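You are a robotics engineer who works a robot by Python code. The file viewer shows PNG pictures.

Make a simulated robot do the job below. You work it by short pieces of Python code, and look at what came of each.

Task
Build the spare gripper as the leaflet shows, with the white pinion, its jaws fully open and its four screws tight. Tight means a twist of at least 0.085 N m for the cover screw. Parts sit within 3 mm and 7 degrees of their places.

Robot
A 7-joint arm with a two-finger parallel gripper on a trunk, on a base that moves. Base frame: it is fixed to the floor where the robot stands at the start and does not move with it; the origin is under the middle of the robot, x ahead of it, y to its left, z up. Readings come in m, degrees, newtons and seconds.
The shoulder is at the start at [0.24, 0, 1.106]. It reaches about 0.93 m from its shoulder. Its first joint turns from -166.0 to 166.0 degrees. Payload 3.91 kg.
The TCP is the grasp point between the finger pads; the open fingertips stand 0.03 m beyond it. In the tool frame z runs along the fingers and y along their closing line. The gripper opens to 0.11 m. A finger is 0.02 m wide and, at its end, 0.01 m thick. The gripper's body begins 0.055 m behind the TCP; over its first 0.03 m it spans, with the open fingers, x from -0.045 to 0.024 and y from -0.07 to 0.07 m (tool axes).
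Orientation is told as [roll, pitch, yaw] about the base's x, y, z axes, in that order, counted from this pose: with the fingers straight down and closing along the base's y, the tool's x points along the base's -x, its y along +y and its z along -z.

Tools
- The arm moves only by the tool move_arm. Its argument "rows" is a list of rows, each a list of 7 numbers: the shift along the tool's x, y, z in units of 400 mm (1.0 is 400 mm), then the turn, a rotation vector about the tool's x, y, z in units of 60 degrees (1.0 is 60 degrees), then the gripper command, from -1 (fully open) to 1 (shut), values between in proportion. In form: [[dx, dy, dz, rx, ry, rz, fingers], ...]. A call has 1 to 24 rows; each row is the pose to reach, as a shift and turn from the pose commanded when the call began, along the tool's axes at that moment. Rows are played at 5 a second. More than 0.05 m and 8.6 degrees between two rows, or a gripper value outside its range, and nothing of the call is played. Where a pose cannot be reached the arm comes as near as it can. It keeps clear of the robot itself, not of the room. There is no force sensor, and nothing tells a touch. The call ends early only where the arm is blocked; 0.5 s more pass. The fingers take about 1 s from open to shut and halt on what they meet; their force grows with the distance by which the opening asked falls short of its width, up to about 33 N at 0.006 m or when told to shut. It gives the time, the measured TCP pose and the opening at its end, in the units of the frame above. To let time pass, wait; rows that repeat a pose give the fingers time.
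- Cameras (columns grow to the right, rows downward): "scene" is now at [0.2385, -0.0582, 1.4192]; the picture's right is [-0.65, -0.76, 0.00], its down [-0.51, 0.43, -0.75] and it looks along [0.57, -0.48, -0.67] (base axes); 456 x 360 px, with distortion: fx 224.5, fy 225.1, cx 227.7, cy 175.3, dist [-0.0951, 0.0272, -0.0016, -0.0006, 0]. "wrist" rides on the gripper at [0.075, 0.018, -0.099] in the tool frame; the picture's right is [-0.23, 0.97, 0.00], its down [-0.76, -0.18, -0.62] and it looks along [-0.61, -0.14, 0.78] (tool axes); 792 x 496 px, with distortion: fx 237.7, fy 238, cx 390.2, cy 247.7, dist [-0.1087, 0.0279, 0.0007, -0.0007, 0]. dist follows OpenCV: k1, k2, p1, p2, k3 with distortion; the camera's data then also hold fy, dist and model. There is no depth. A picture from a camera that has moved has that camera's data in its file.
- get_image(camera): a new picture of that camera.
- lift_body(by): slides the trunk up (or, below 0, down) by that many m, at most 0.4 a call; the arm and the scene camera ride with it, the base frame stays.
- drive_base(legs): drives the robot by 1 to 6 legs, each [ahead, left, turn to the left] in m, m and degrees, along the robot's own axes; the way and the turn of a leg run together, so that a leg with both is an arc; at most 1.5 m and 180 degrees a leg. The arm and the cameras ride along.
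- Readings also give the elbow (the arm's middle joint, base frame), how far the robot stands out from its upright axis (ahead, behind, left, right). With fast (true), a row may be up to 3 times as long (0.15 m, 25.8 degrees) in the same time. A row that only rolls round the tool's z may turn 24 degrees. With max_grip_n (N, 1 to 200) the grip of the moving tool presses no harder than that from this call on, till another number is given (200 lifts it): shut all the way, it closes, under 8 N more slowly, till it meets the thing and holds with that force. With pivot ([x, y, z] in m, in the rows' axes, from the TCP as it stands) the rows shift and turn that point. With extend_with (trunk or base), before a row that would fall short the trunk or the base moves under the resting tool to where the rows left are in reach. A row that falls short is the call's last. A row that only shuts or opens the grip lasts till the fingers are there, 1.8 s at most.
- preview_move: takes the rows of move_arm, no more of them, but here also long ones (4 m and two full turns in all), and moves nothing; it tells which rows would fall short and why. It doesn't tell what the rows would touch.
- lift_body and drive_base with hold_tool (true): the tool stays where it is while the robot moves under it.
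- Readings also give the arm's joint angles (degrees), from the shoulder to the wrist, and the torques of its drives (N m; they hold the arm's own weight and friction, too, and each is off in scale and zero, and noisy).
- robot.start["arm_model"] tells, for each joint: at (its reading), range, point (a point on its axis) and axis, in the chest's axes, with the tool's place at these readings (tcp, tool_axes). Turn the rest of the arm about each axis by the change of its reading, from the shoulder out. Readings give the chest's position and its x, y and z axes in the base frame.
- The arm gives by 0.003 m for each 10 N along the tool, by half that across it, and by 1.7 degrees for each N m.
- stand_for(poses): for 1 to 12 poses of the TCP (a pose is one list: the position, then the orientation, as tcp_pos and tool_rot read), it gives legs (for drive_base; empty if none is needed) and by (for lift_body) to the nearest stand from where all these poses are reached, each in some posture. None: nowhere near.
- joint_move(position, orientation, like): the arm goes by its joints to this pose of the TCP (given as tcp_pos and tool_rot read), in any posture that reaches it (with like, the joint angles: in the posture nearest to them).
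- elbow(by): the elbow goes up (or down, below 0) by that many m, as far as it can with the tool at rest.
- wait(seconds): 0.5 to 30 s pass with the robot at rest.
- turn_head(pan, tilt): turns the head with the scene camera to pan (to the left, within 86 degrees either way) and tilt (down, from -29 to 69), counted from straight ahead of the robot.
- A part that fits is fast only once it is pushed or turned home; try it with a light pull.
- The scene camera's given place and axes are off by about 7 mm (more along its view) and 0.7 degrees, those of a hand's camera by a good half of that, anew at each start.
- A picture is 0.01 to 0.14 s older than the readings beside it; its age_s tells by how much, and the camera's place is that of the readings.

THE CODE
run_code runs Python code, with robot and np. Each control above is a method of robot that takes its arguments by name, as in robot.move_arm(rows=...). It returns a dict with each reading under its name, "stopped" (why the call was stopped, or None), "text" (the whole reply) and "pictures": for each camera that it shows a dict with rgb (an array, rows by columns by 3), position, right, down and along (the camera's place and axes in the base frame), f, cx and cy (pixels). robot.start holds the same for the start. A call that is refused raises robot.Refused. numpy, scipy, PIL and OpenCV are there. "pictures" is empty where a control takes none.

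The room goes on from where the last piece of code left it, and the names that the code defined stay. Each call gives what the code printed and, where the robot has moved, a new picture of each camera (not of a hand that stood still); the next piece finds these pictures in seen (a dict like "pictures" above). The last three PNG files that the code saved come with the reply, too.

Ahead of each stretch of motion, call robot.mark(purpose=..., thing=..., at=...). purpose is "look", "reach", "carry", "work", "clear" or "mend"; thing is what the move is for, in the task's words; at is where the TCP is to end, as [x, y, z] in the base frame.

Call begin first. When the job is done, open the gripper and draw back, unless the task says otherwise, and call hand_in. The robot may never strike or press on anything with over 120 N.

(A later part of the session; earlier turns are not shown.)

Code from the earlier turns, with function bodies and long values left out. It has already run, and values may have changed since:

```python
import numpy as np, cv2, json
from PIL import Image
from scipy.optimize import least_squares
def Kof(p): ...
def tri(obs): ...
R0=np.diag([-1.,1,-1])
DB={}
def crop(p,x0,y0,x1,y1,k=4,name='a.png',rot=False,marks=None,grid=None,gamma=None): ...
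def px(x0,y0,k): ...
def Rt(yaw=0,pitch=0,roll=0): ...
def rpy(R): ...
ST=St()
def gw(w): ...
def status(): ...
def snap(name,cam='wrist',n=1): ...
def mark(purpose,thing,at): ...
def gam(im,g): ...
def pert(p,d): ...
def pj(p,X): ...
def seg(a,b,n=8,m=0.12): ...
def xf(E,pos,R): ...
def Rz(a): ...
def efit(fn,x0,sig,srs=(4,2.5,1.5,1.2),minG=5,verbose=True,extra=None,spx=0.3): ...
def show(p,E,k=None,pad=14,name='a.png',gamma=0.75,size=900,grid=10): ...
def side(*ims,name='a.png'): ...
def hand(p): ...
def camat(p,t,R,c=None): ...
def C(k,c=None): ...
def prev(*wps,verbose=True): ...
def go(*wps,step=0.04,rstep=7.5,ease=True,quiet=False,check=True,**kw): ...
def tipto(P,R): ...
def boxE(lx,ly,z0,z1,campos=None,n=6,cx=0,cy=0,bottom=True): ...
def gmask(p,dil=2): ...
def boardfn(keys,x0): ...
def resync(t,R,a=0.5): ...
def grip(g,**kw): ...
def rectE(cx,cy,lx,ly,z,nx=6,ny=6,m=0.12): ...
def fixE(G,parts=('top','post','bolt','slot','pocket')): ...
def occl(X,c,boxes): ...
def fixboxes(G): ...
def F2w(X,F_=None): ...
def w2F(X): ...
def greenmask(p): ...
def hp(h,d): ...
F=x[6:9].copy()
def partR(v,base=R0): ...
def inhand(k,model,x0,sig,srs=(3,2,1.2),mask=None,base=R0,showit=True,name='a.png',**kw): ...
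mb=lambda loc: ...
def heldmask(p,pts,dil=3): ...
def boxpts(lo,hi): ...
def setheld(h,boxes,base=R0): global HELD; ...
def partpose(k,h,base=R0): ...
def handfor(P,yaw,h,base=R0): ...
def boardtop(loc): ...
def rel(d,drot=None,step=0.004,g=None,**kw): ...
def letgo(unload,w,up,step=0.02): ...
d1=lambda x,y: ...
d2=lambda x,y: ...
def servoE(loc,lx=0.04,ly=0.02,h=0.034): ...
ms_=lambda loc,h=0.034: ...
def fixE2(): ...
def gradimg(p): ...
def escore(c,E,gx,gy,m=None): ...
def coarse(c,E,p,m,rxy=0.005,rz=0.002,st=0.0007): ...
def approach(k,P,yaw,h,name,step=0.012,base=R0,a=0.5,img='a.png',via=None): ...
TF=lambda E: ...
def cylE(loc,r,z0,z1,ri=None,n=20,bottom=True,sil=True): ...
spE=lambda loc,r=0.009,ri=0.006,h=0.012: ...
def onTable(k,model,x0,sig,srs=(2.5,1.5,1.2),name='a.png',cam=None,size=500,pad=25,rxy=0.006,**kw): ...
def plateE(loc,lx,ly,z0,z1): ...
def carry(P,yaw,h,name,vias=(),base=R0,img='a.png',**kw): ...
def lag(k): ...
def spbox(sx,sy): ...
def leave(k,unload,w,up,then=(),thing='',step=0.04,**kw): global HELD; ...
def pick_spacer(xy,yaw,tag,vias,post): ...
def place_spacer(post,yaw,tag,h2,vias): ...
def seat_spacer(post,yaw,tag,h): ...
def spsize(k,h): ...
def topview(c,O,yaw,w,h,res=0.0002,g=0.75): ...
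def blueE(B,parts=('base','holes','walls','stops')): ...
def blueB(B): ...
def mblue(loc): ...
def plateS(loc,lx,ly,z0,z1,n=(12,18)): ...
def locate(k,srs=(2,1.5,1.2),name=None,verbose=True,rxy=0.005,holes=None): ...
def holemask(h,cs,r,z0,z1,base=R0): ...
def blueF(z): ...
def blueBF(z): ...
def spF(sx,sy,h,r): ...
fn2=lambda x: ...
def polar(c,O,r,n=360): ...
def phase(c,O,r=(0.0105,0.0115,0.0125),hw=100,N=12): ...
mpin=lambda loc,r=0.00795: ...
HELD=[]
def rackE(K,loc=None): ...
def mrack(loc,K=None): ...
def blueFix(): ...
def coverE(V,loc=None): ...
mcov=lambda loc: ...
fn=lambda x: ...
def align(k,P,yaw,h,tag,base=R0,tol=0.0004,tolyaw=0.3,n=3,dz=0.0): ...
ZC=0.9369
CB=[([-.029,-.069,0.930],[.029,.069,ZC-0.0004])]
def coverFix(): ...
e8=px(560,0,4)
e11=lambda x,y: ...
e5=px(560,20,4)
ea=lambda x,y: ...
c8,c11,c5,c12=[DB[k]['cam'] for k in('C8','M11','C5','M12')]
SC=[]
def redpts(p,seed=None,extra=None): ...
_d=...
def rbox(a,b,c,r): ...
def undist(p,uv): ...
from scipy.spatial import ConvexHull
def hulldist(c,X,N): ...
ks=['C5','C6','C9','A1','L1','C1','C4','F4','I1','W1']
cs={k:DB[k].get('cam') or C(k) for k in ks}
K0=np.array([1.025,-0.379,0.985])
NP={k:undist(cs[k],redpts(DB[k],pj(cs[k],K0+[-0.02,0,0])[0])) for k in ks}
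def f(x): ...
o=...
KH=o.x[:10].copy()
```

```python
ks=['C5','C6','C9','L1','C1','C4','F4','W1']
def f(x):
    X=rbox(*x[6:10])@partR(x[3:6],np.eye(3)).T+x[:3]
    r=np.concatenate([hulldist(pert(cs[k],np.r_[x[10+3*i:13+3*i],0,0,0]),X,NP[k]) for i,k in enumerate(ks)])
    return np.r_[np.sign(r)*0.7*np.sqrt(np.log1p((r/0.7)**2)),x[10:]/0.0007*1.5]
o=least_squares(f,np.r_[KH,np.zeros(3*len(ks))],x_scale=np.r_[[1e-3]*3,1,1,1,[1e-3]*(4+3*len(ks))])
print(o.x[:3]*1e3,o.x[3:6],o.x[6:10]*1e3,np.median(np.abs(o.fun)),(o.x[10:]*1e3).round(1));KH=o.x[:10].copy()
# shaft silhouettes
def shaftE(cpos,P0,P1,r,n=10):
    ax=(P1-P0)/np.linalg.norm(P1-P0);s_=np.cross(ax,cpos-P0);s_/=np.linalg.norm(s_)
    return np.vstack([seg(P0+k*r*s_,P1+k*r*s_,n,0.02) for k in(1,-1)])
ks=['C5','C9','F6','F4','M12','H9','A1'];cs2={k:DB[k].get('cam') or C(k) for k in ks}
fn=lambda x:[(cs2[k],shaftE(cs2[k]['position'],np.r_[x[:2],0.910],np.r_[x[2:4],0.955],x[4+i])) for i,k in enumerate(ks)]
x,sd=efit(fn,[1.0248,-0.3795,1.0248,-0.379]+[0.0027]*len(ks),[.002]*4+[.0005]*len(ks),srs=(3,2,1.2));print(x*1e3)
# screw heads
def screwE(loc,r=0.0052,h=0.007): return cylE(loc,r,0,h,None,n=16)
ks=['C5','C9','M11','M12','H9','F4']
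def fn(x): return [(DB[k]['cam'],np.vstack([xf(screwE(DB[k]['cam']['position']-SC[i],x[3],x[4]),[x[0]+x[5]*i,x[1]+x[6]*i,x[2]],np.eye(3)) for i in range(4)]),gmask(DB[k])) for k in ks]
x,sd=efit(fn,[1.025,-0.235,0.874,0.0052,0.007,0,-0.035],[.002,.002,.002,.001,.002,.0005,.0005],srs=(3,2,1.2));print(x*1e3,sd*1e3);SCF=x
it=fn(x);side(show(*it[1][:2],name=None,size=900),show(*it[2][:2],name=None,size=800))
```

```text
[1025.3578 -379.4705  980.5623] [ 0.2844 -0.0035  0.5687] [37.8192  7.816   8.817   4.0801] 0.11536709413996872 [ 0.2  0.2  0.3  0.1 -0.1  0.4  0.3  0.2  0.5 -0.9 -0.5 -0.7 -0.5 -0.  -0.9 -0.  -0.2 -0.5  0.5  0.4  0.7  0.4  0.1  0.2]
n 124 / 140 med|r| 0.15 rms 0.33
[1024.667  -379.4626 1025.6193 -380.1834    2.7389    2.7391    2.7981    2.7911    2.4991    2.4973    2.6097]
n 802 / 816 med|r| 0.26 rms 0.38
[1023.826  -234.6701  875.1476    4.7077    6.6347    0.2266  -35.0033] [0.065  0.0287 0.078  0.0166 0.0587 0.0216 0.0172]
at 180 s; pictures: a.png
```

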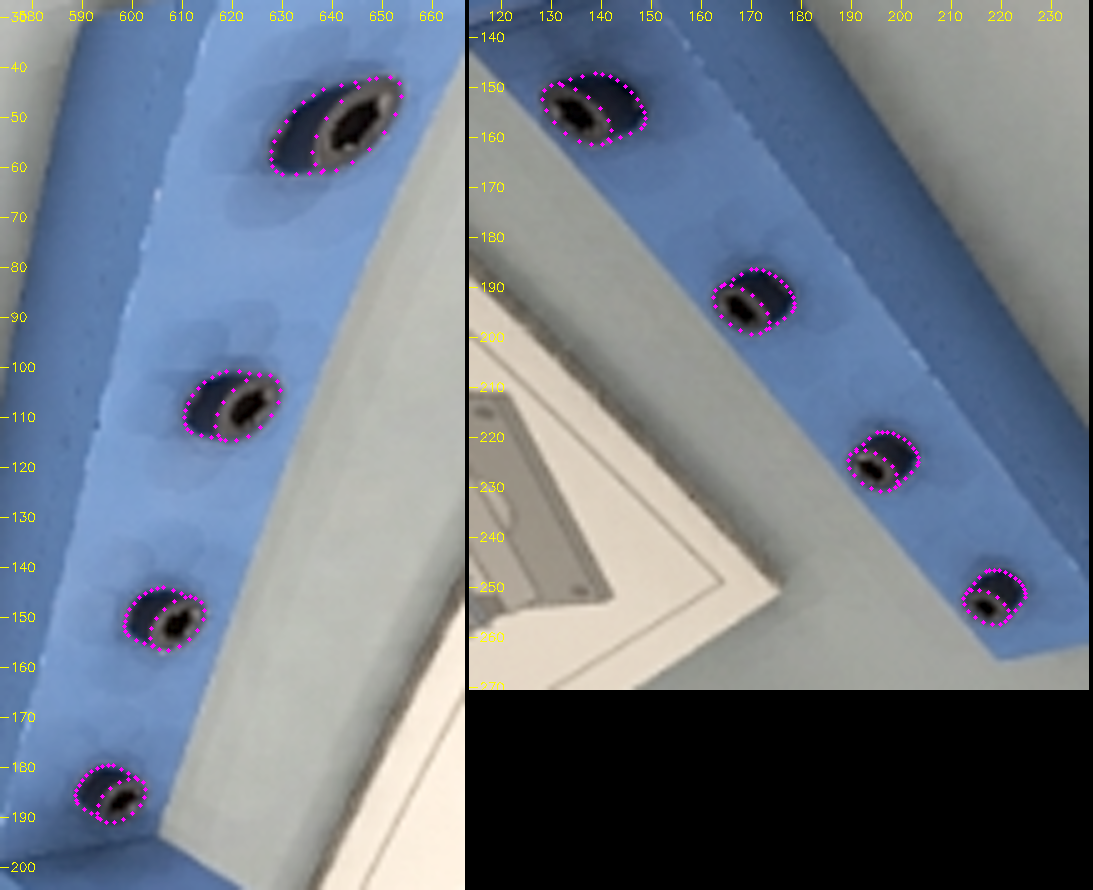

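```python
SCR=[np.array([SCF[0]+SCF[5]*i,SCF[1]+SCF[6]*i,0.8750]) for i in range(4)]
mscr=lambda loc,r=0.00475,h=0.0067:cylE(loc,r,0,h,None,n=20)
resync(*DB['M12']['loc'])
Rg=Rt(30);t=tipto(SCR[0]+[0,0,0.022],Rg);mark('reach','screw',t-[0,0,0.02])
go(([0.90,-0.25,1.0],Rt(68),gw(0.045)),(t+[-0.015,0,0.04],Rg,gw(0.022)),(t+[0,0,0.015],),(t,));snap('N1')
xs,i1=onTable('N1',mscr,np.r_[SCR[0]+[0,0,0.0008],0,0.00475,0.0067],[.004,.004,0,0,.0003,.0005],name=None)
side(i1,topview(C('N1'),xs[:3]+[0,0,0.0067],0,0.016,0.016,0.00003,0.55))
```

```text
t 182.8 tcp [ 1.0246 -0.2344  0.9293] rpy [ 0.1  -0.2  30.25] w 0.0215 err_mm [0.8 0.3 2.3] rot [ 0.19 -0.12  0.25] stop None
   q [-40.8, 94.3, 91.1, 93.4, 86.0, 88.6, 97.3] tau [-0.09, 15.23, -9.89, 0.21, 0.15, 0.0, -0.02] elbow [0.779 0.03  1.142]
n 36 / 38 med|r| 0.15 rms 0.36
N1 pos [1024.18 -234.66  875.8 ] yaw 0.0 dims [4.71 6.39] sd [0.12 0.08 0.  ] 0.0
at 183 s; pictures: scene, wrist, a.png
```

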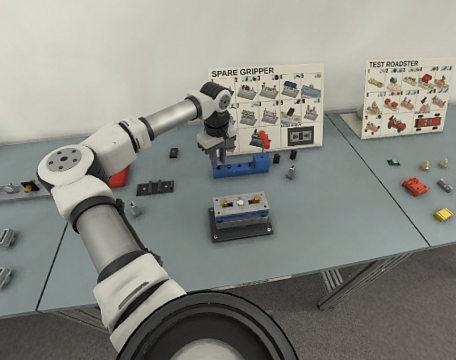

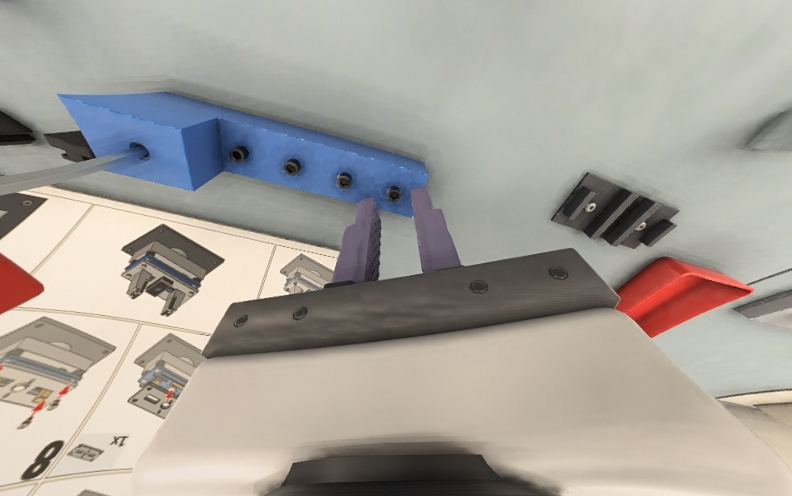

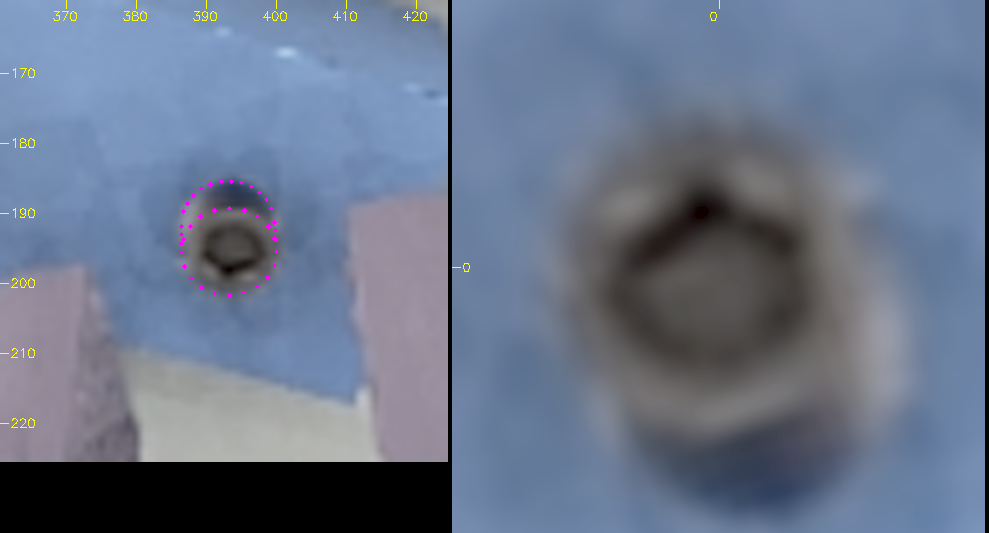

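```python
HD=dict(u=1.0245,v=-0.355,yaw=0.4,w=0.036,L=0.14,z1=0.875,Lb=0.05,z2=0.906)
def holdE(Hh):
    w=Hh['w']/2
    E=[seg([s_*w,0,Hh['z1']],[s_*w,Hh['L'],Hh['z1']],24,0.04) for s_ in(1,-1)]+[seg([-w,Hh['L'],Hh['z1']],[w,Hh['L'],Hh['z1']],8),rectE(0,-Hh['Lb']/2,2*w,Hh['Lb'],Hh['z2'],8,10)]
    return xf(np.vstack(E),[Hh['u'],Hh['v'],0],Rz(Hh['yaw']))
HB=[([1.007,-0.405,0.848],[1.042,-0.3555,0.9055]),([0.987,-0.388,0.971],[1.064,-0.371,0.99])]
ks=['C5','C9','M11','M12','H9','H5','F4','J5','J9'];hk=list(HD)
vv={k:~occl(holdE(HD)[:,:3],DB[k]['cam']['position'],HB) for k in ks};mm={k:gmask(DB[k]) for k in ks}
fn=lambda x:[(DB[k]['cam'],holdE(dict(zip(hk,x)))[vv[k]],mm[k]) for k in ks]
x,sd=efit(fn,list(HD.values()),[.002,.002,1,.002,.005,.002,.003,.002],srs=(5,3,2,1.2));HD=dict(zip(hk,x));print(HD)
LEFT=[0,1,2,3]
def locateH(k,name=None):
    p=DB[k];c=C(k);h=hand(p);m=gmask(p)|heldmask(p,HELD)
    E=np.vstack([holdE(HD)]+[xf(mscr(c['position']-SCR[i]),SCR[i],np.eye(3)) for i in LEFT]);E=E[~occl(E[:,:3],c['position'],HB)]
    d0=-coarse(c,E,p,m,0.004);fn=lambda d:[(camat(p,*hp(h,d)),E,m)]
    d,sd=efit(fn,np.r_[d0,0,0,0],[0.002]*6,(2,1.5,1.2),verbose=False);t,R=hp(h,d);p['loc']=(t,R);p['cam']=camat(p,t,R)
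    print(k,'hand',(t*1e3).round(2),rpy(R).round(2),'vis-read',(d[:3]*1e3).round(1),'vis-cmd',((t-p['cmd'][0])*1e3).round(1),'sd',(sd[:3]*1e3).round(2))
    if name: show(p['cam'],E,name=name,size=1000)
    return t,R
locateH('N1','a.png')
```

```text
n 730 / 828 med|r| 0.2 rms 0.37
{'u': np.float64(1.0242696444232715), 'v': np.float64(-0.3547170085610633), 'yaw': np.float64(0.4421973513303341), 'w': np.float64(0.03612509464279476), 'L': np.float64(0.13983844018079794), 'z1': np.float64(0.8733965629031345), 'Lb': np.float64(0.049355771993445235), 'z2': np.float64(0.9068539044340285)}
N1 hand [1023.6  -234.27  927.58] [ 0.17 -0.11 30.16] vis-read [-0.3  0.  -0.8] vis-cmd [-0.2  0.4  0.6] sd [0.11 0.07 0.16]
at 183 s; pictures: a.png
```

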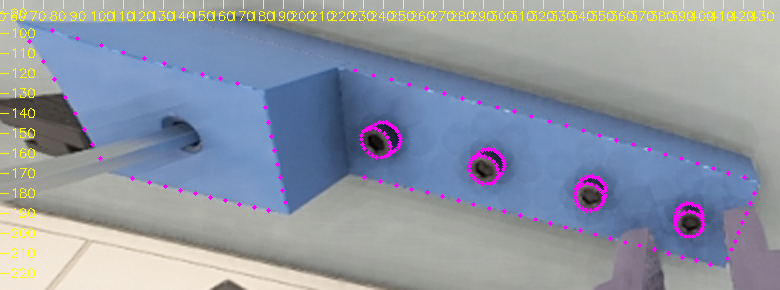

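```python
def pick_screw(i,Rg,tag,dz=0.0008,base=R0):
    resync(*DB[tag+'1']['loc'],a=0.4);t=tipto(SCR[i]+[0,0,dz],Rg)
    go((t,Rg,gw(0.018)),step=0.009,quiet=True);snap(tag+'2');t_,R_=locateH(tag+'2')
    hp_=R_.T@(SCR[i]-t_);print('screw in tool',hp_*1e3)
    assert abs(hp_[1])<0.002 and abs(hp_[0])<0.003
    grip(1);snap(tag+'3');LEFT.remove(i);t_,R_=locateH(tag+'3');hp_=R_.T@(SCR[i]-t_);print('screw in tool',hp_*1e3)
    assert 0.006<ST.r['grip_width']<0.0105
    return hp_
hp_=pick_screw(0,Rt(30),'N')
mark('carry','screw',F2w([0.02,0.06,0.972]))
go((ST.p+[0,0,0.018],),(ST.p+[-0.01,0,0.04],),step=0.012);snap('N4')
h4,i4=inhand('N4',mscr,np.r_[hp_[0],0,hp_[2],0,0,0],[.001,.001,0.0003,1,2,0],showit=False,srs=(2,1.2))
side(*[crop(DB[k],378,185,412,230,14,None,grid=10,gamma=0.6) for k in('N2','N3','N4')],i4)
```

```text
N2 hand [1023.32 -235.02  905.77] [ 0.15 -0.24 30.26] vis-read [-0.5 -1.  -0.6] vis-cmd [-0.5 -0.4 -0. ] sd [0.1  0.04 0.15]
screw in tool [-0.4876 -0.0325 30.7694]
grip 0.009 None t 184.4
N3 hand [1023.31 -235.04  905.89] [ 0.14 -0.19 30.27] vis-read [-0.5 -1.  -0.6] vis-cmd [-0.5 -0.4  0.1] sd [0.11 0.04 0.16]
screw in tool [-0.53   -0.018  30.8966]
t 185.8 tcp [ 1.0148 -0.2342  0.9454] rpy [ 0.1  -0.2  30.25] w 0.009 err_mm [ 1.   0.4 -0.4] rot [ 0.19 -0.12  0.25] stop None
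   q [-41.8, 95.8, 89.8, 95.5, 84.4, 89.7, 96.1] tau [-0.08, 15.69, -10.09, -0.6, 0.07, 0.14, 0.07] elbow [0.773 0.036 1.148]
n 11 / 38 med|r| 0.1 rms 0.49
N4 pos [-0.5683  0.0915 30.8928] rot [ 0.02 -0.85  0.  ] [] sd [0.22 0.17 0.29] [0.99 1.86 0.  ]
at 186 s; pictures: scene, wrist
```

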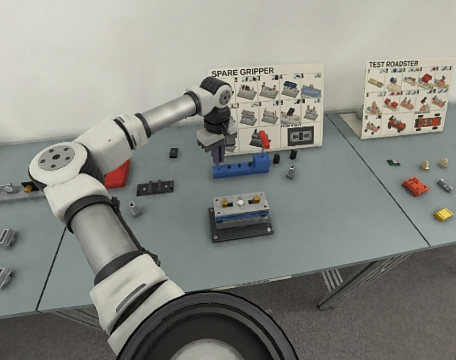

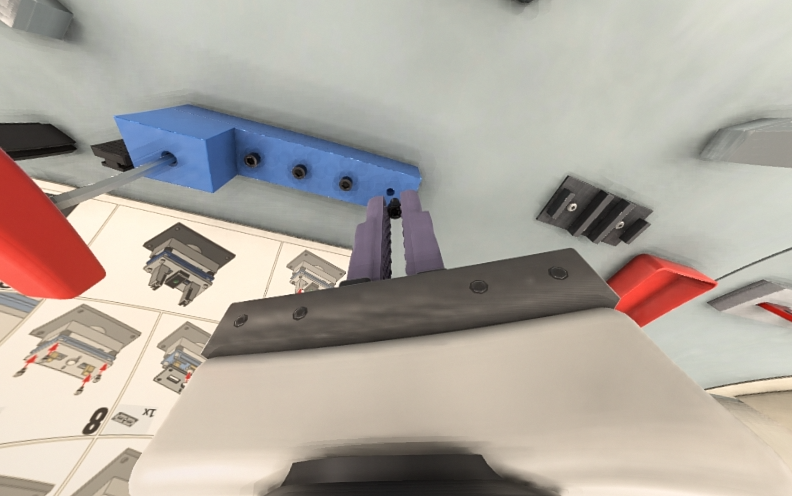

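```python
hsc=np.r_[-0.00055,0,0.0309,0,0,0];SB=[([-.005,-.005,0],[.005,.005,.007]),([-.003,-.003,-.009],[.003,.003,0])];setheld(hsc,SB)
resync(*hand(DB['N4']),a=0.2)
carry([0.02,0.06,ZC+0.021],30,hsc,'N5',vias=[([0.96,-0.225,0.99],),([0.86,-0.212,1.0],)],img=None)
side(*[crop(DB[k],378,180,412,230,13,None,grid=10,gamma=0.6) for k in('N2','N3','N4','N5')])
```

```text
N5 hand(F) [ 19.52  60.   988.01] rpy(F) [ 0.19 -0.1  29.64] vis-read [ 0.4  0.1 -1.1] [ 0.07  0.09 -0.03] vis-cmd [-0.   0.3 -0.8] n 234 rms 0.34
  part(F) mm [ 19.99  60.39 957.11] rpy [ 0.19 -0.1  29.64]
at 187 s; pictures: scene, wrist, a.png
```

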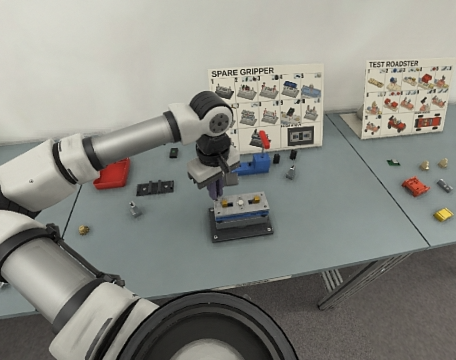

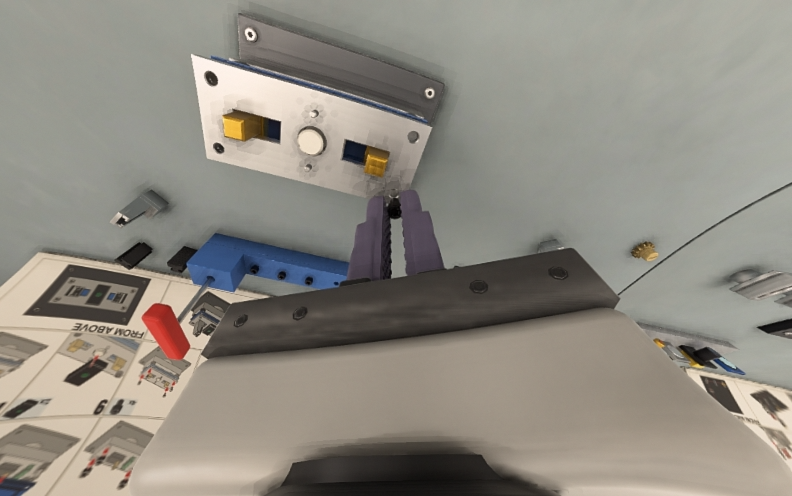

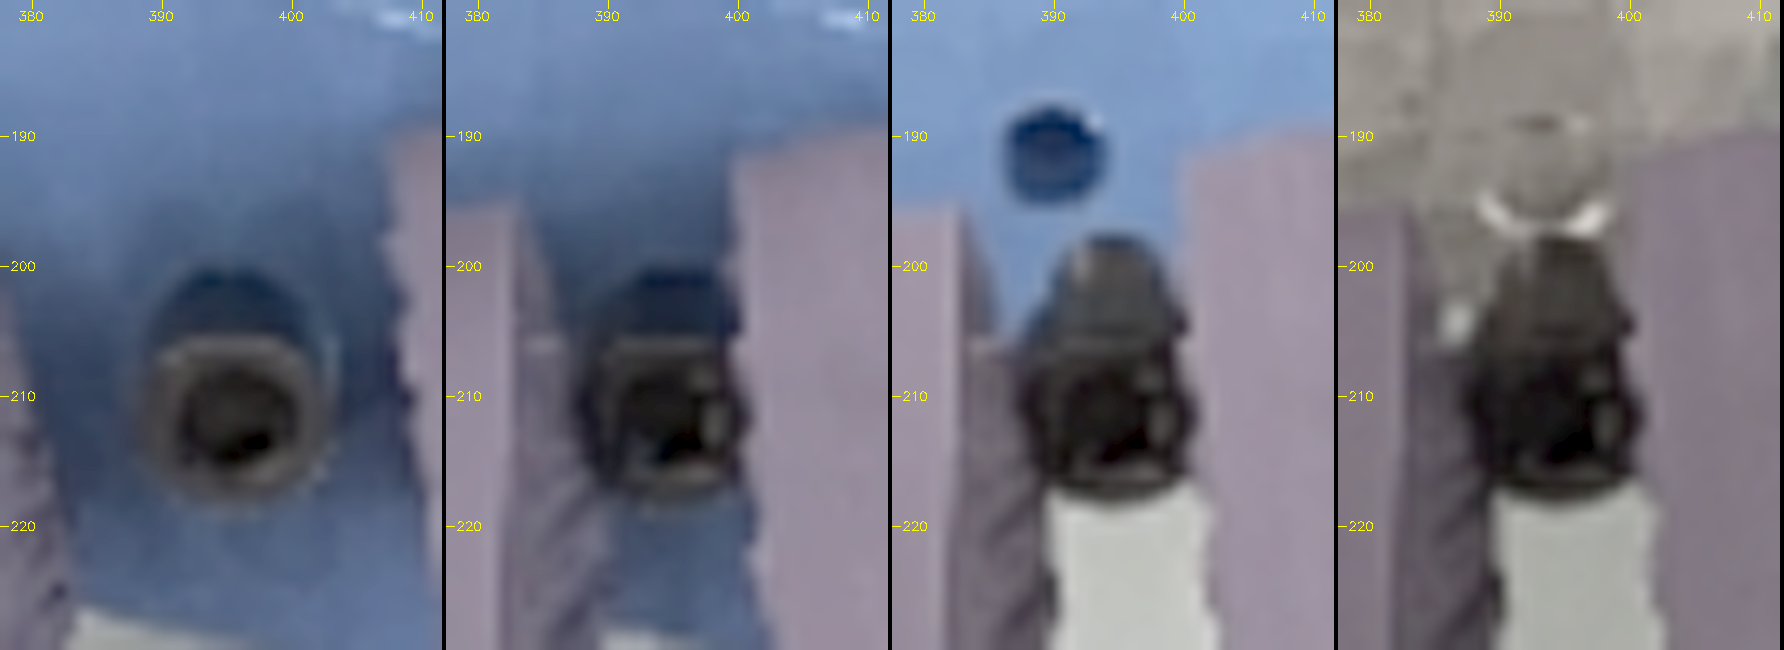

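```python
approach('N5',[0.02,0.06,ZC+0.0055],30,hsc,'N6',step=0.004,img=None,via=0.008)
if lag('N6')[2]<1.3:
    P,_=partpose('N6',hsc);rel([(0.02-P[0])*0.7,(0.06-P[1])*0.7,-(P[2]-ZC)+0.0012],step=0.0015);snap('N7');locate('N7');partpose('N7',hsc)
    side(*[crop(DB[k],378,180,412,230,13,None,grid=10,gamma=0.6) for k in('N5','N6','N7')])
```

```text
N6 hand(F) [ 19.26  59.34 973.51] rpy(F) [ 0.21 -0.07 30.1 ] vis-read [-0.3 -0.5 -1.2] [-0.03  0.14 -0.08] vis-cmd [-0.3 -0.4  0.2] n 228 rms 0.36
   tau [-0.54, 10.64, -8.42, -0.48, 0.12, -0.07, 0.05] w 0.009
  part(F) mm [ 19.72  59.73 942.61] rpy [ 0.21 -0.07 30.1 ]
  part(F) mm [ 19.72  59.73 942.61] rpy [ 0.21 -0.07 30.1 ]
t 189.9 tcp [ 0.8474 -0.2114  0.9712] rpy [ 0.1  -0.2  30.75] w 0.009 err_mm [-0.5  0.1  2.4] rot [ 0.19 -0.12  0.18] stop None
   q [-60.0, 97.6, 82.8, 129.1, 79.8, 90.7, 79.6] tau [0.51, 11.46, -7.85, -0.5, 0.12, -0.05, -0.02] elbow [0.689 0.11  1.167]
N7 hand(F) [ 20.1   59.79 970.09] rpy(F) [ 0.15 -0.1  30.12] vis-read [ 0.5 -0.  -0.8] [ 0.01  0.12 -0.06] vis-cmd [ 0.4 -0.1  1.3] n 230 rms 0.37
  part(F) mm [ 20.58  60.16 939.19] rpy [ 0.15 -0.1  30.12]
at 190 s; pictures: scene, wrist, a.png
```

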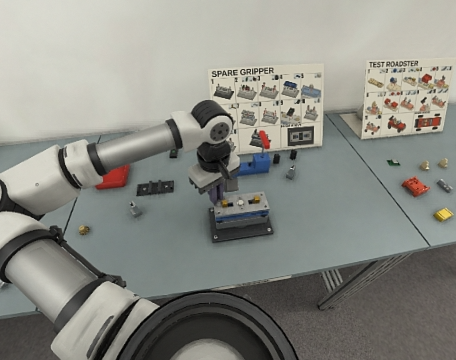

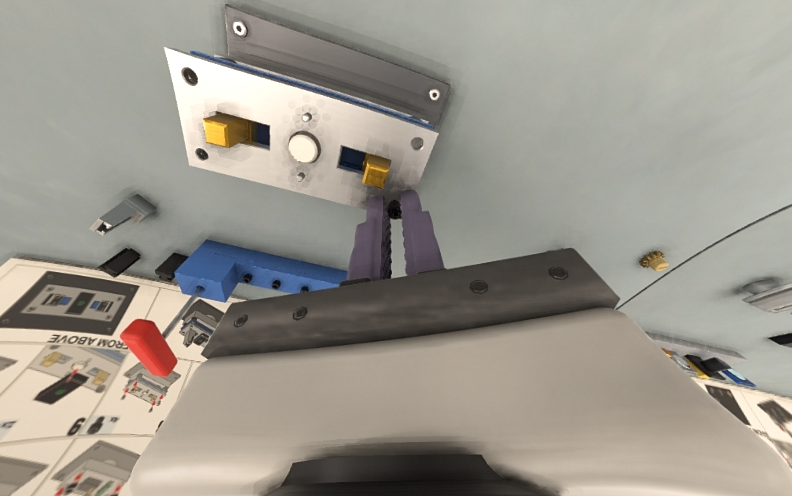

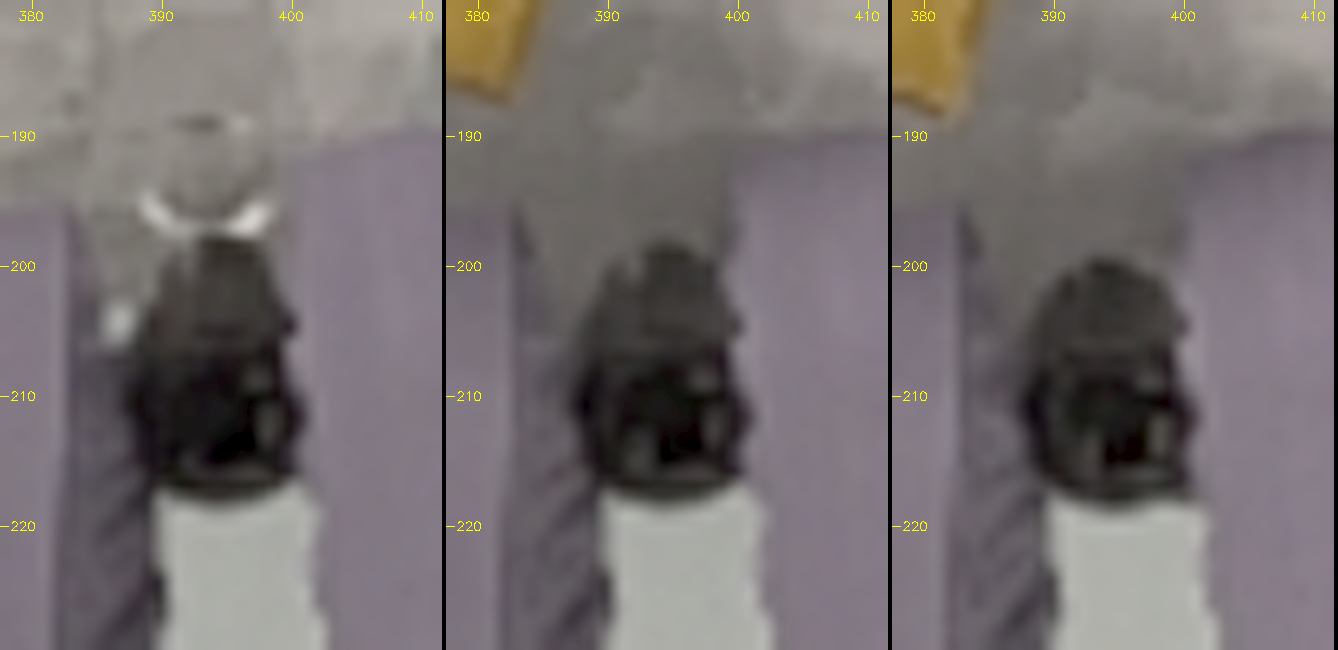

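```python
leave('N7',0.001,0.017,0.022,thing='screw');snap('N8');locate('N8');c=DB['N8']['cam']
def fitscrew(k,xy,z0=0.9398,name=None,sig=(.0005,.0005,.001)):
    c=DB[k]['cam'];x,im=onTable(k,mscr,np.r_[F2w([xy[0],xy[1],z0]),0],list(sig)+[0],cam=c,rxy=0,name=name,srs=(2,1.5,1.2),pad=10,size=420);P=w2F(x[:3]);print('   screw F',(P*1e3).round(2));return P,im
P,im=fitscrew('N8',(0.02,0.06),sig=(.0002,.0004,.002))
side(im,topview(c,F2w(P+[0,0,0.0067]),F[2],0.016,0.016,0.00003,0.5))
```

```text
N8 hand(F) [ 19.67  59.92 992.29] rpy(F) [-0.09 -0.05 30.17] vis-read [ 1.   0.1 -0.5] [ 0.02  0.13 -0.08] vis-cmd [-0.1  0.   0.5] n 242 rms 0.28
n 34 / 38 med|r| 0.17 rms 0.27
N8 pos [ 848.17 -211.51  940.25] yaw 0.0 dims [] sd [0.18 0.09 0.43] 0.0
   screw F [ 20.07  59.88 940.25]
at 192 s; pictures: scene, wrist, a.png
```

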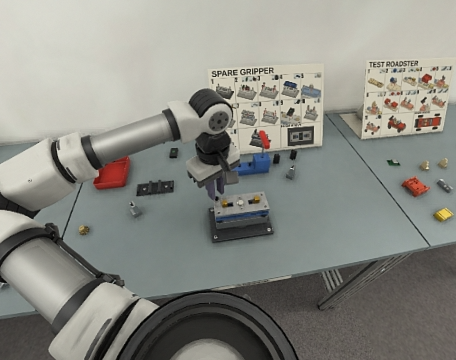

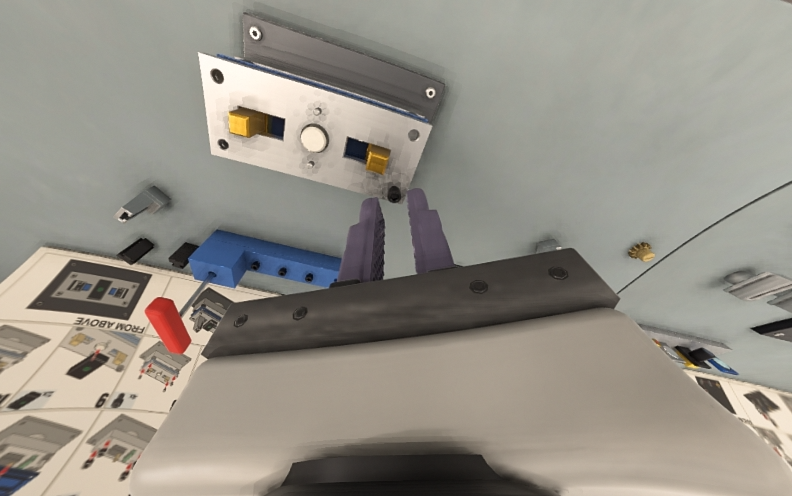

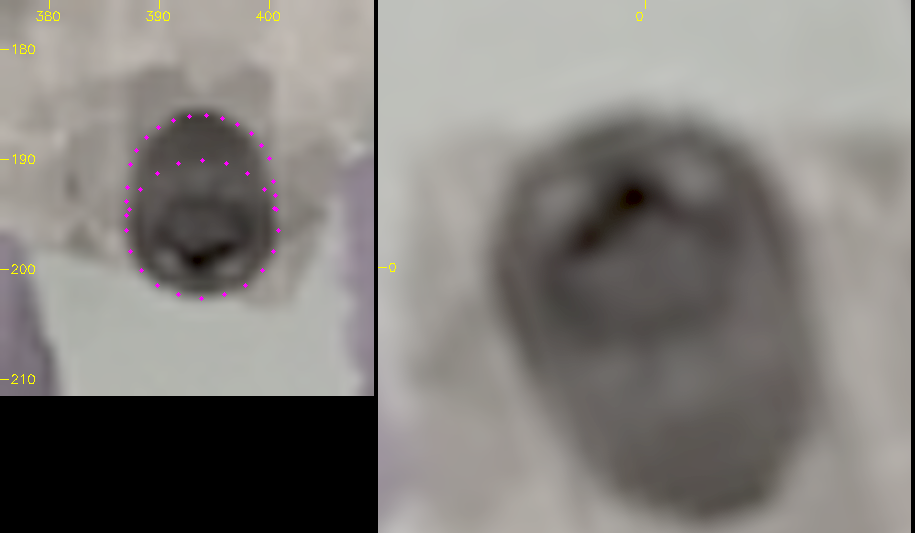

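```python
def scrbox(x,y,z=0.9402): return ([x-.005,y-.005,ZC],[x+.005,y+.005,z+.007])
CB.append(scrbox(0.02,0.06))
def over_screw(i,Rg,tag,vias):
    t=tipto(SCR[i]+[0,0,0.02],Rg);mark('reach','screw',t-[0,0,0.019])
    go(*vias,(t+[0,0,0.02],Rg,gw(0.021)),(t,),quiet=True);snap(tag+'1');locateH(tag+'1')
    xs,i1=onTable(tag+'1',mscr,np.r_[SCR[i],0],[.002,.002,0,0],name=None,cam=DB[tag+'1']['cam'],rxy=0);assert np.abs(xs[:2]-SCR[i][:2]).max()<0.0008
    return topview(DB[tag+'1']['cam'],SCR[i]+[0,0,0.0067],0,0.016,0.016,0.00004,0.55)
def place_screw(xy,yaw,h,tag,vias,base=R0):
    setheld(h,SB,base);mark('carry','screw',F2w([xy[0],xy[1],0.971]))
    carry([xy[0],xy[1],ZC+0.019],yaw,h,tag+'4',vias=[(ST.p+[0,0,0.022],ST.R)]+vias,img=None,base=base,step=0.03)
    return [crop(DB[tag+k],378,180,412,230,10,None,grid=10,gamma=0.6) for k in'34']
def seat_screw(xy,yaw,h,tag,base=R0):
    approach(tag+'4',[xy[0],xy[1],ZC+0.0058],yaw,h,tag+'5',step=0.004,img=None,via=0.007,base=base)
    assert lag(tag+'5')[2]<1.4,'caught'
    P,_=partpose(tag+'5',h,base);rel([(xy[0]-P[0])*0.7,(xy[1]-P[1])*0.7,-(P[2]-0.9395)],step=0.0015,quiet=True);snap(tag+'6');locate(tag+'6');P,_=partpose(tag+'6',h,base)
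    assert P[2]<0.9415
    leave(tag+'6',0.0003,0.017,0.022,thing='screw');snap(tag+'7');locate(tag+'7');P,im=fitscrew(tag+'7',xy,0.9402,sig=(.0004,.0004,.001));CB.append(scrbox(*xy))
    return [crop(DB[tag+'6'],378,180,412,230,10,None,grid=10,gamma=0.6),im,topview(DB[tag+'7']['cam'],F2w(P+[0,0,0.0067]),F[2],0.016,0.016,0.00004,0.5)]
resync(*DB['N8']['loc'])
i1=over_screw(1,Rt(-15),'O',[([0.90,-0.225,0.995],Rt(15))])
hp_=pick_screw(1,Rt(-15),'O');hsc=np.r_[hp_[0],0,hp_[2],0,0,0]
ims=place_screw((0.02,-0.06),-25,hsc,'O',[([0.97,-0.275,0.985],Rt(-17)),([0.87,-0.32,1.0],)]);side(i1,*ims)
```

```text
O1 hand [1025.17 -269.08  924.29] [  0.11   0.05 -15.01] vis-read [-1.7  0.3 -2.1] vis-cmd [ 1.1  0.6 -0.7] sd [0.12 0.08 0.16]
n 37 / 38 med|r| 0.24 rms 0.32
O1 pos [1024.   -269.69  875.  ] yaw 0.0 dims [] sd [0.08 0.07 0.  ] 0.0
O2 hand [1024.3  -270.58  905.81] [  0.15  -0.06 -15.08] vis-read [-0.5  1.2 -2.1] vis-cmd [ 0.2 -0.9  0. ] sd [0.09 0.08 0.13]
screw in tool [ 0.5021  0.73   30.8066]
grip 0.0087 None t 196.8
O3 hand [1024.4  -270.5   905.86] [  0.11  -0.06 -15.07] vis-read [-0.4  1.4 -2.1] vis-cmd [ 0.3 -0.8  0.1] sd [0.09 0.09 0.12]
screw in tool [ 0.5826  0.6427 30.8642]
O4 hand(F) [ 19.96 -60.86 986.47] rpy(F) [ -0.07   0.22 -24.76] vis-read [-0.   0.1 -1.7] [ 0.07  0.18 -0.03] vis-cmd [-0.6 -0.6 -0.3] n 161 rms 0.32
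  part(F) mm [ 19.31 -60.6  955.61] rpy [ -0.07   0.22 -24.76]
at 199 s; pictures: scene, wrist, a.png
```

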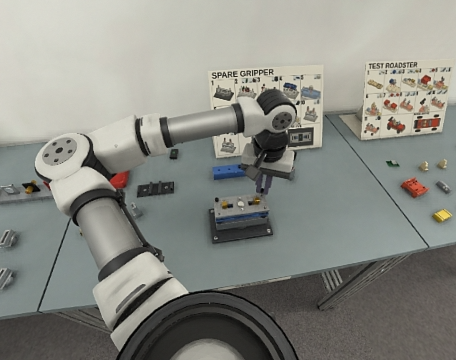

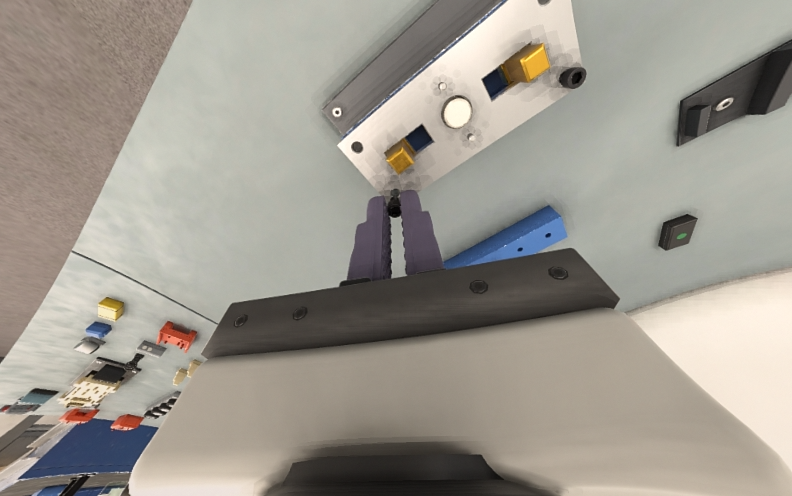

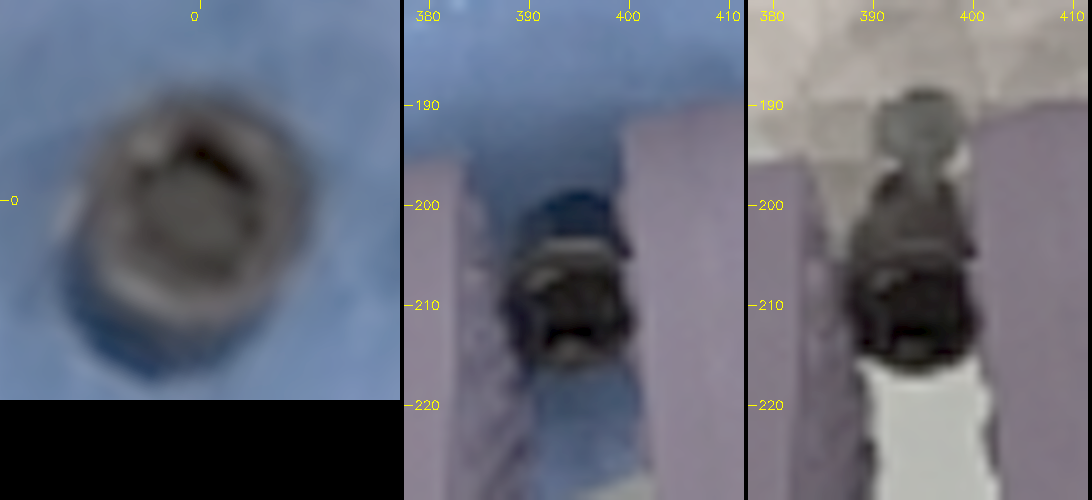

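```python
ims=seat_screw((0.02,-0.06),-25,hsc,'O')
resync(*DB['O7']['loc'])
i1=over_screw(2,Rt(0),'P',[([0.90,-0.305,0.995],Rt(-12)),([0.97,-0.300,0.975],Rt(0))])
side(*ims,i1)
```

```text
O5 hand(F) [ 20.33 -60.3  974.19] rpy(F) [  0.01  -0.07 -25.1 ] vis-read [-1.1  0.8 -1.8] [ 0.06  0.23 -0.07] vis-cmd [-0.2 -0.1  0.6] n 149 rms 0.3
   tau [0.22, 11.46, -8.71, -0.97, 0.19, -0.06, 0.13] w 0.0087
  part(F) mm [ 19.84 -60.07 943.33] rpy [  0.01  -0.07 -25.1 ]
  part(F) mm [ 19.84 -60.07 943.33] rpy [  0.01  -0.07 -25.1 ]
O6 hand(F) [ 20.69 -60.32 970.75] rpy(F) [ -0.04  -0.16 -25.1 ] vis-read [-0.5  1.2 -1.6] [ 0.04  0.24 -0.06] vis-cmd [ 0.1 -0.1  1. ] n 145 rms 0.32
  part(F) mm [ 20.24 -60.13 939.88] rpy [ -0.04  -0.16 -25.1 ]
O7 hand(F) [ 19.54 -60.6  992.58] rpy(F) [ -0.06  -0.27 -25.04] vis-read [-0.6  1.  -1.4] [ 0.06  0.19 -0.01] vis-cmd [-1.1 -0.4  0.5] n 164 rms 0.32
n 36 / 38 med|r| 0.18 rms 0.26
O7 pos [ 849.44 -331.42  940.01] yaw 0.0 dims [] sd [0.23 0.17 0.58] 0.0
   screw F [ 20.15 -60.04 940.01]
P1 hand [1024.76 -303.98  924.63] [-0.07 -0.01 -0.15] vis-read [-0.3  0.4 -1.6] vis-cmd [ 0.5  0.7 -0.4] sd [0.09 0.09 0.09]
n 37 / 38 med|r| 0.25 rms 0.33
P1 pos [1024.4  -304.56  875.  ] yaw 0.0 dims [] sd [0.07 0.08 0.  ] 0.0
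at 205 s; pictures: scene, wrist, a.png
```

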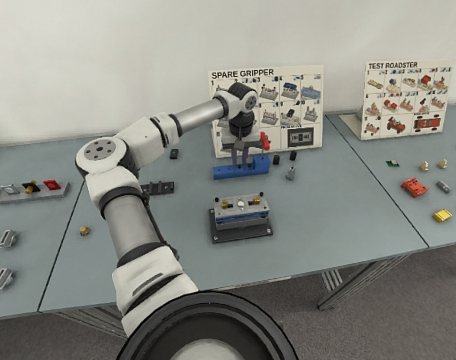

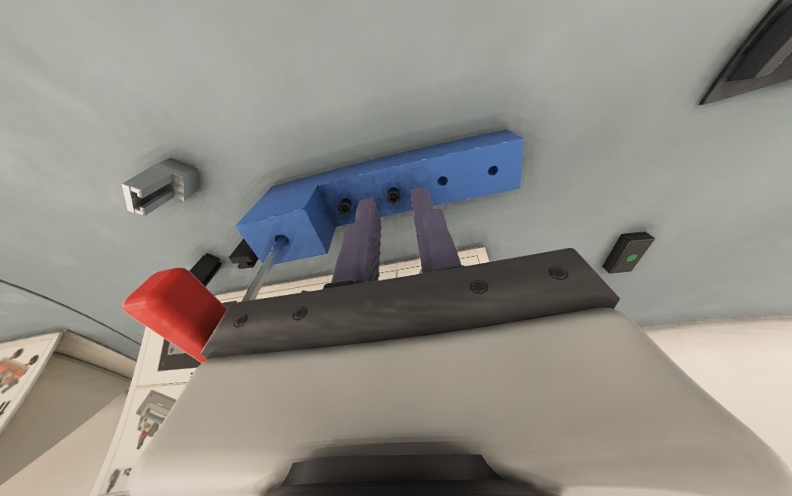

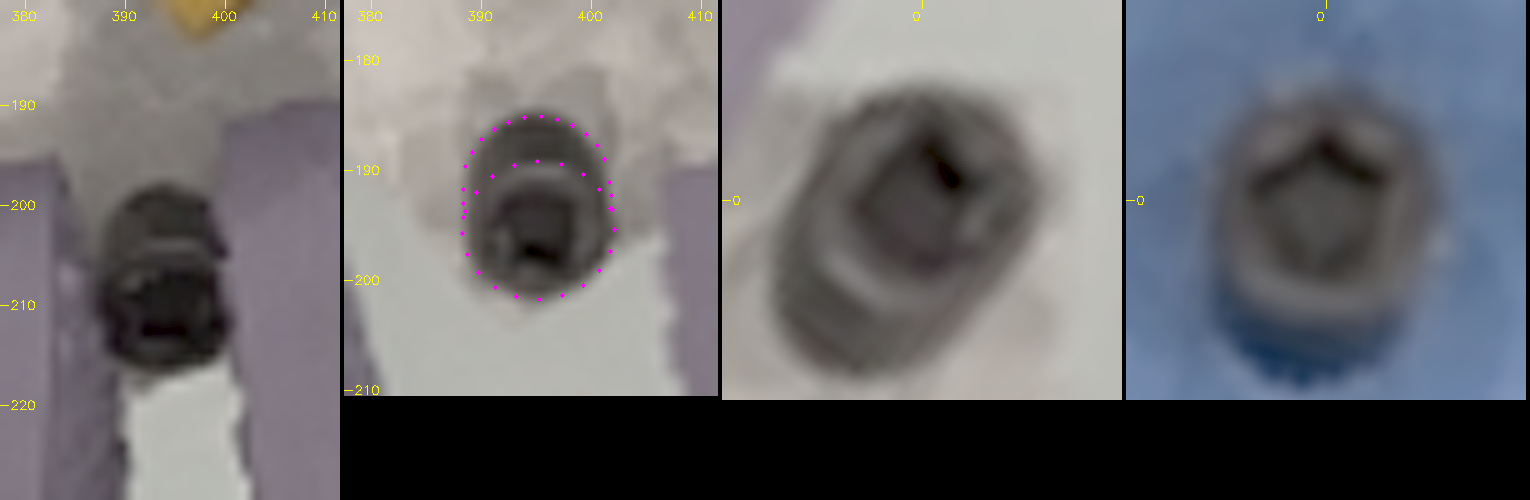

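```python
import inspect
Image.fromarray(gam(DB['P1']['rgb'],0.7)).resize((1584,992),Image.BICUBIC).save('a.png')
snap('S_now','scene');Image.fromarray(gam(DB['S_now']['rgb'],0.7)).resize((1368,1080),Image.BICUBIC).save('b.png')
status()
```

```text
t 205.3 tcp [ 1.0248 -0.3041  0.927 ] rpy [ 0.   -0.1  -0.15] w 0.0216 err_mm [0.5 0.5 2. ] rot [-0.   -0.1  -0.15] stop None
   q [-32.1, 92.6, 90.8, 90.3, 87.5, 89.1, 122.0] tau [-0.3, 16.18, -9.74, 0.17, 0.23, -0.09, -0.06] elbow [ 0.804 -0.016  1.136]
at 205 s; pictures: a.png, b.png
```

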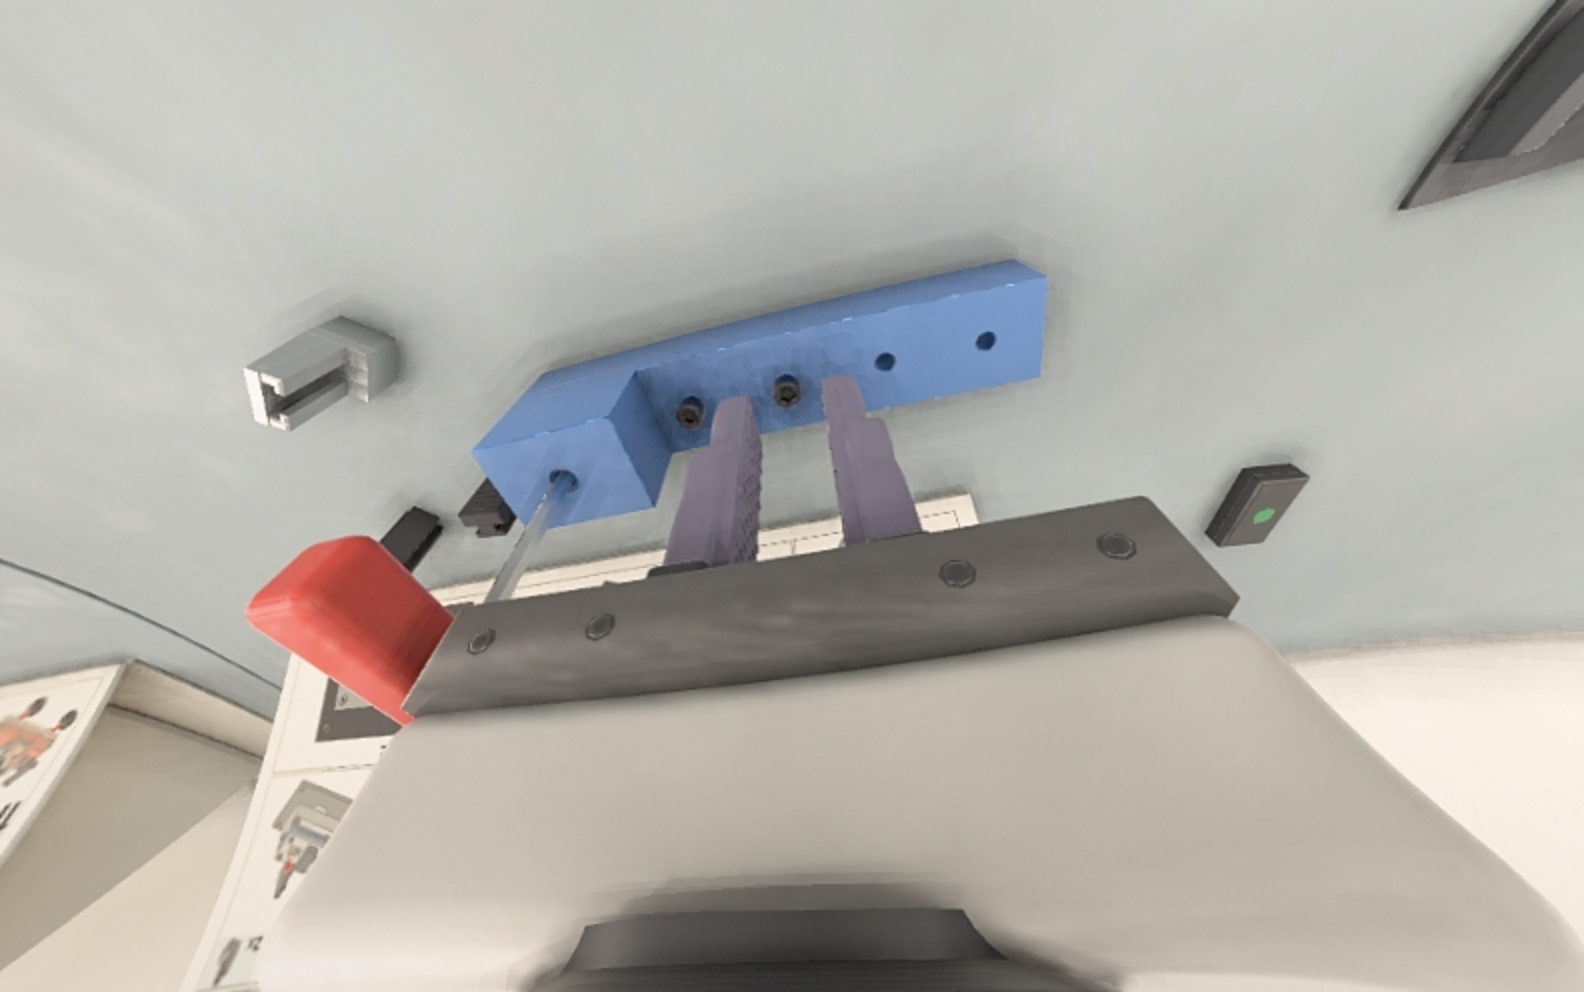

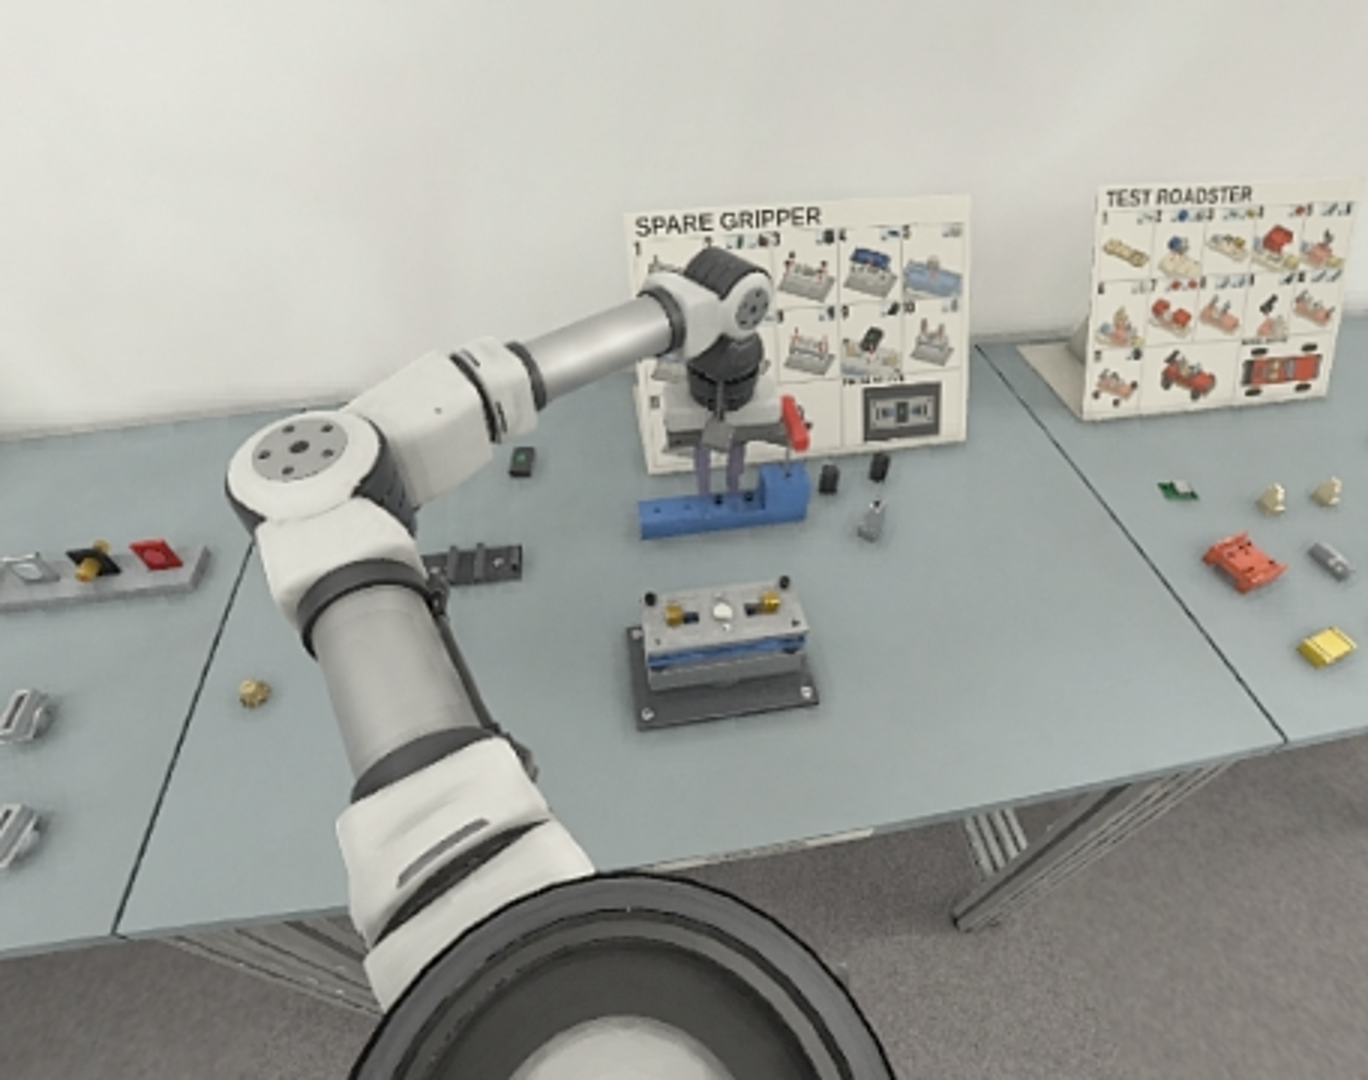

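```python
hp_=pick_screw(2,Rt(0),'P');hsc=np.r_[hp_[0],0,hp_[2],0,0,0]
side(crop(DB['P2'],360,170,430,240,8,None,grid=10,gamma=0.6),crop(DB['P3'],360,170,430,240,8,None,grid=10,gamma=0.6))
```

```text
P2 hand [1023.59 -305.86  906.24] [-0.06 -0.12 -0.2 ] vis-read [-0.2 -0.5 -1.9] vis-cmd [-0.7 -1.2  0.4] sd [0.06 0.07 0.07]
screw in tool [-0.6191  1.2191 31.2424]
grip 0.0086 None t 207.3
P3 hand [1023.6  -305.85  906.37] [-0.06 -0.13 -0.2 ] vis-read [-0.2 -0.4 -1.8] vis-cmd [-0.7 -1.2  0.6] sd [0.07 0.08 0.07]
screw in tool [-0.6056  1.2117 31.3661]
at 207 s; pictures: scene, wrist, a.png
```

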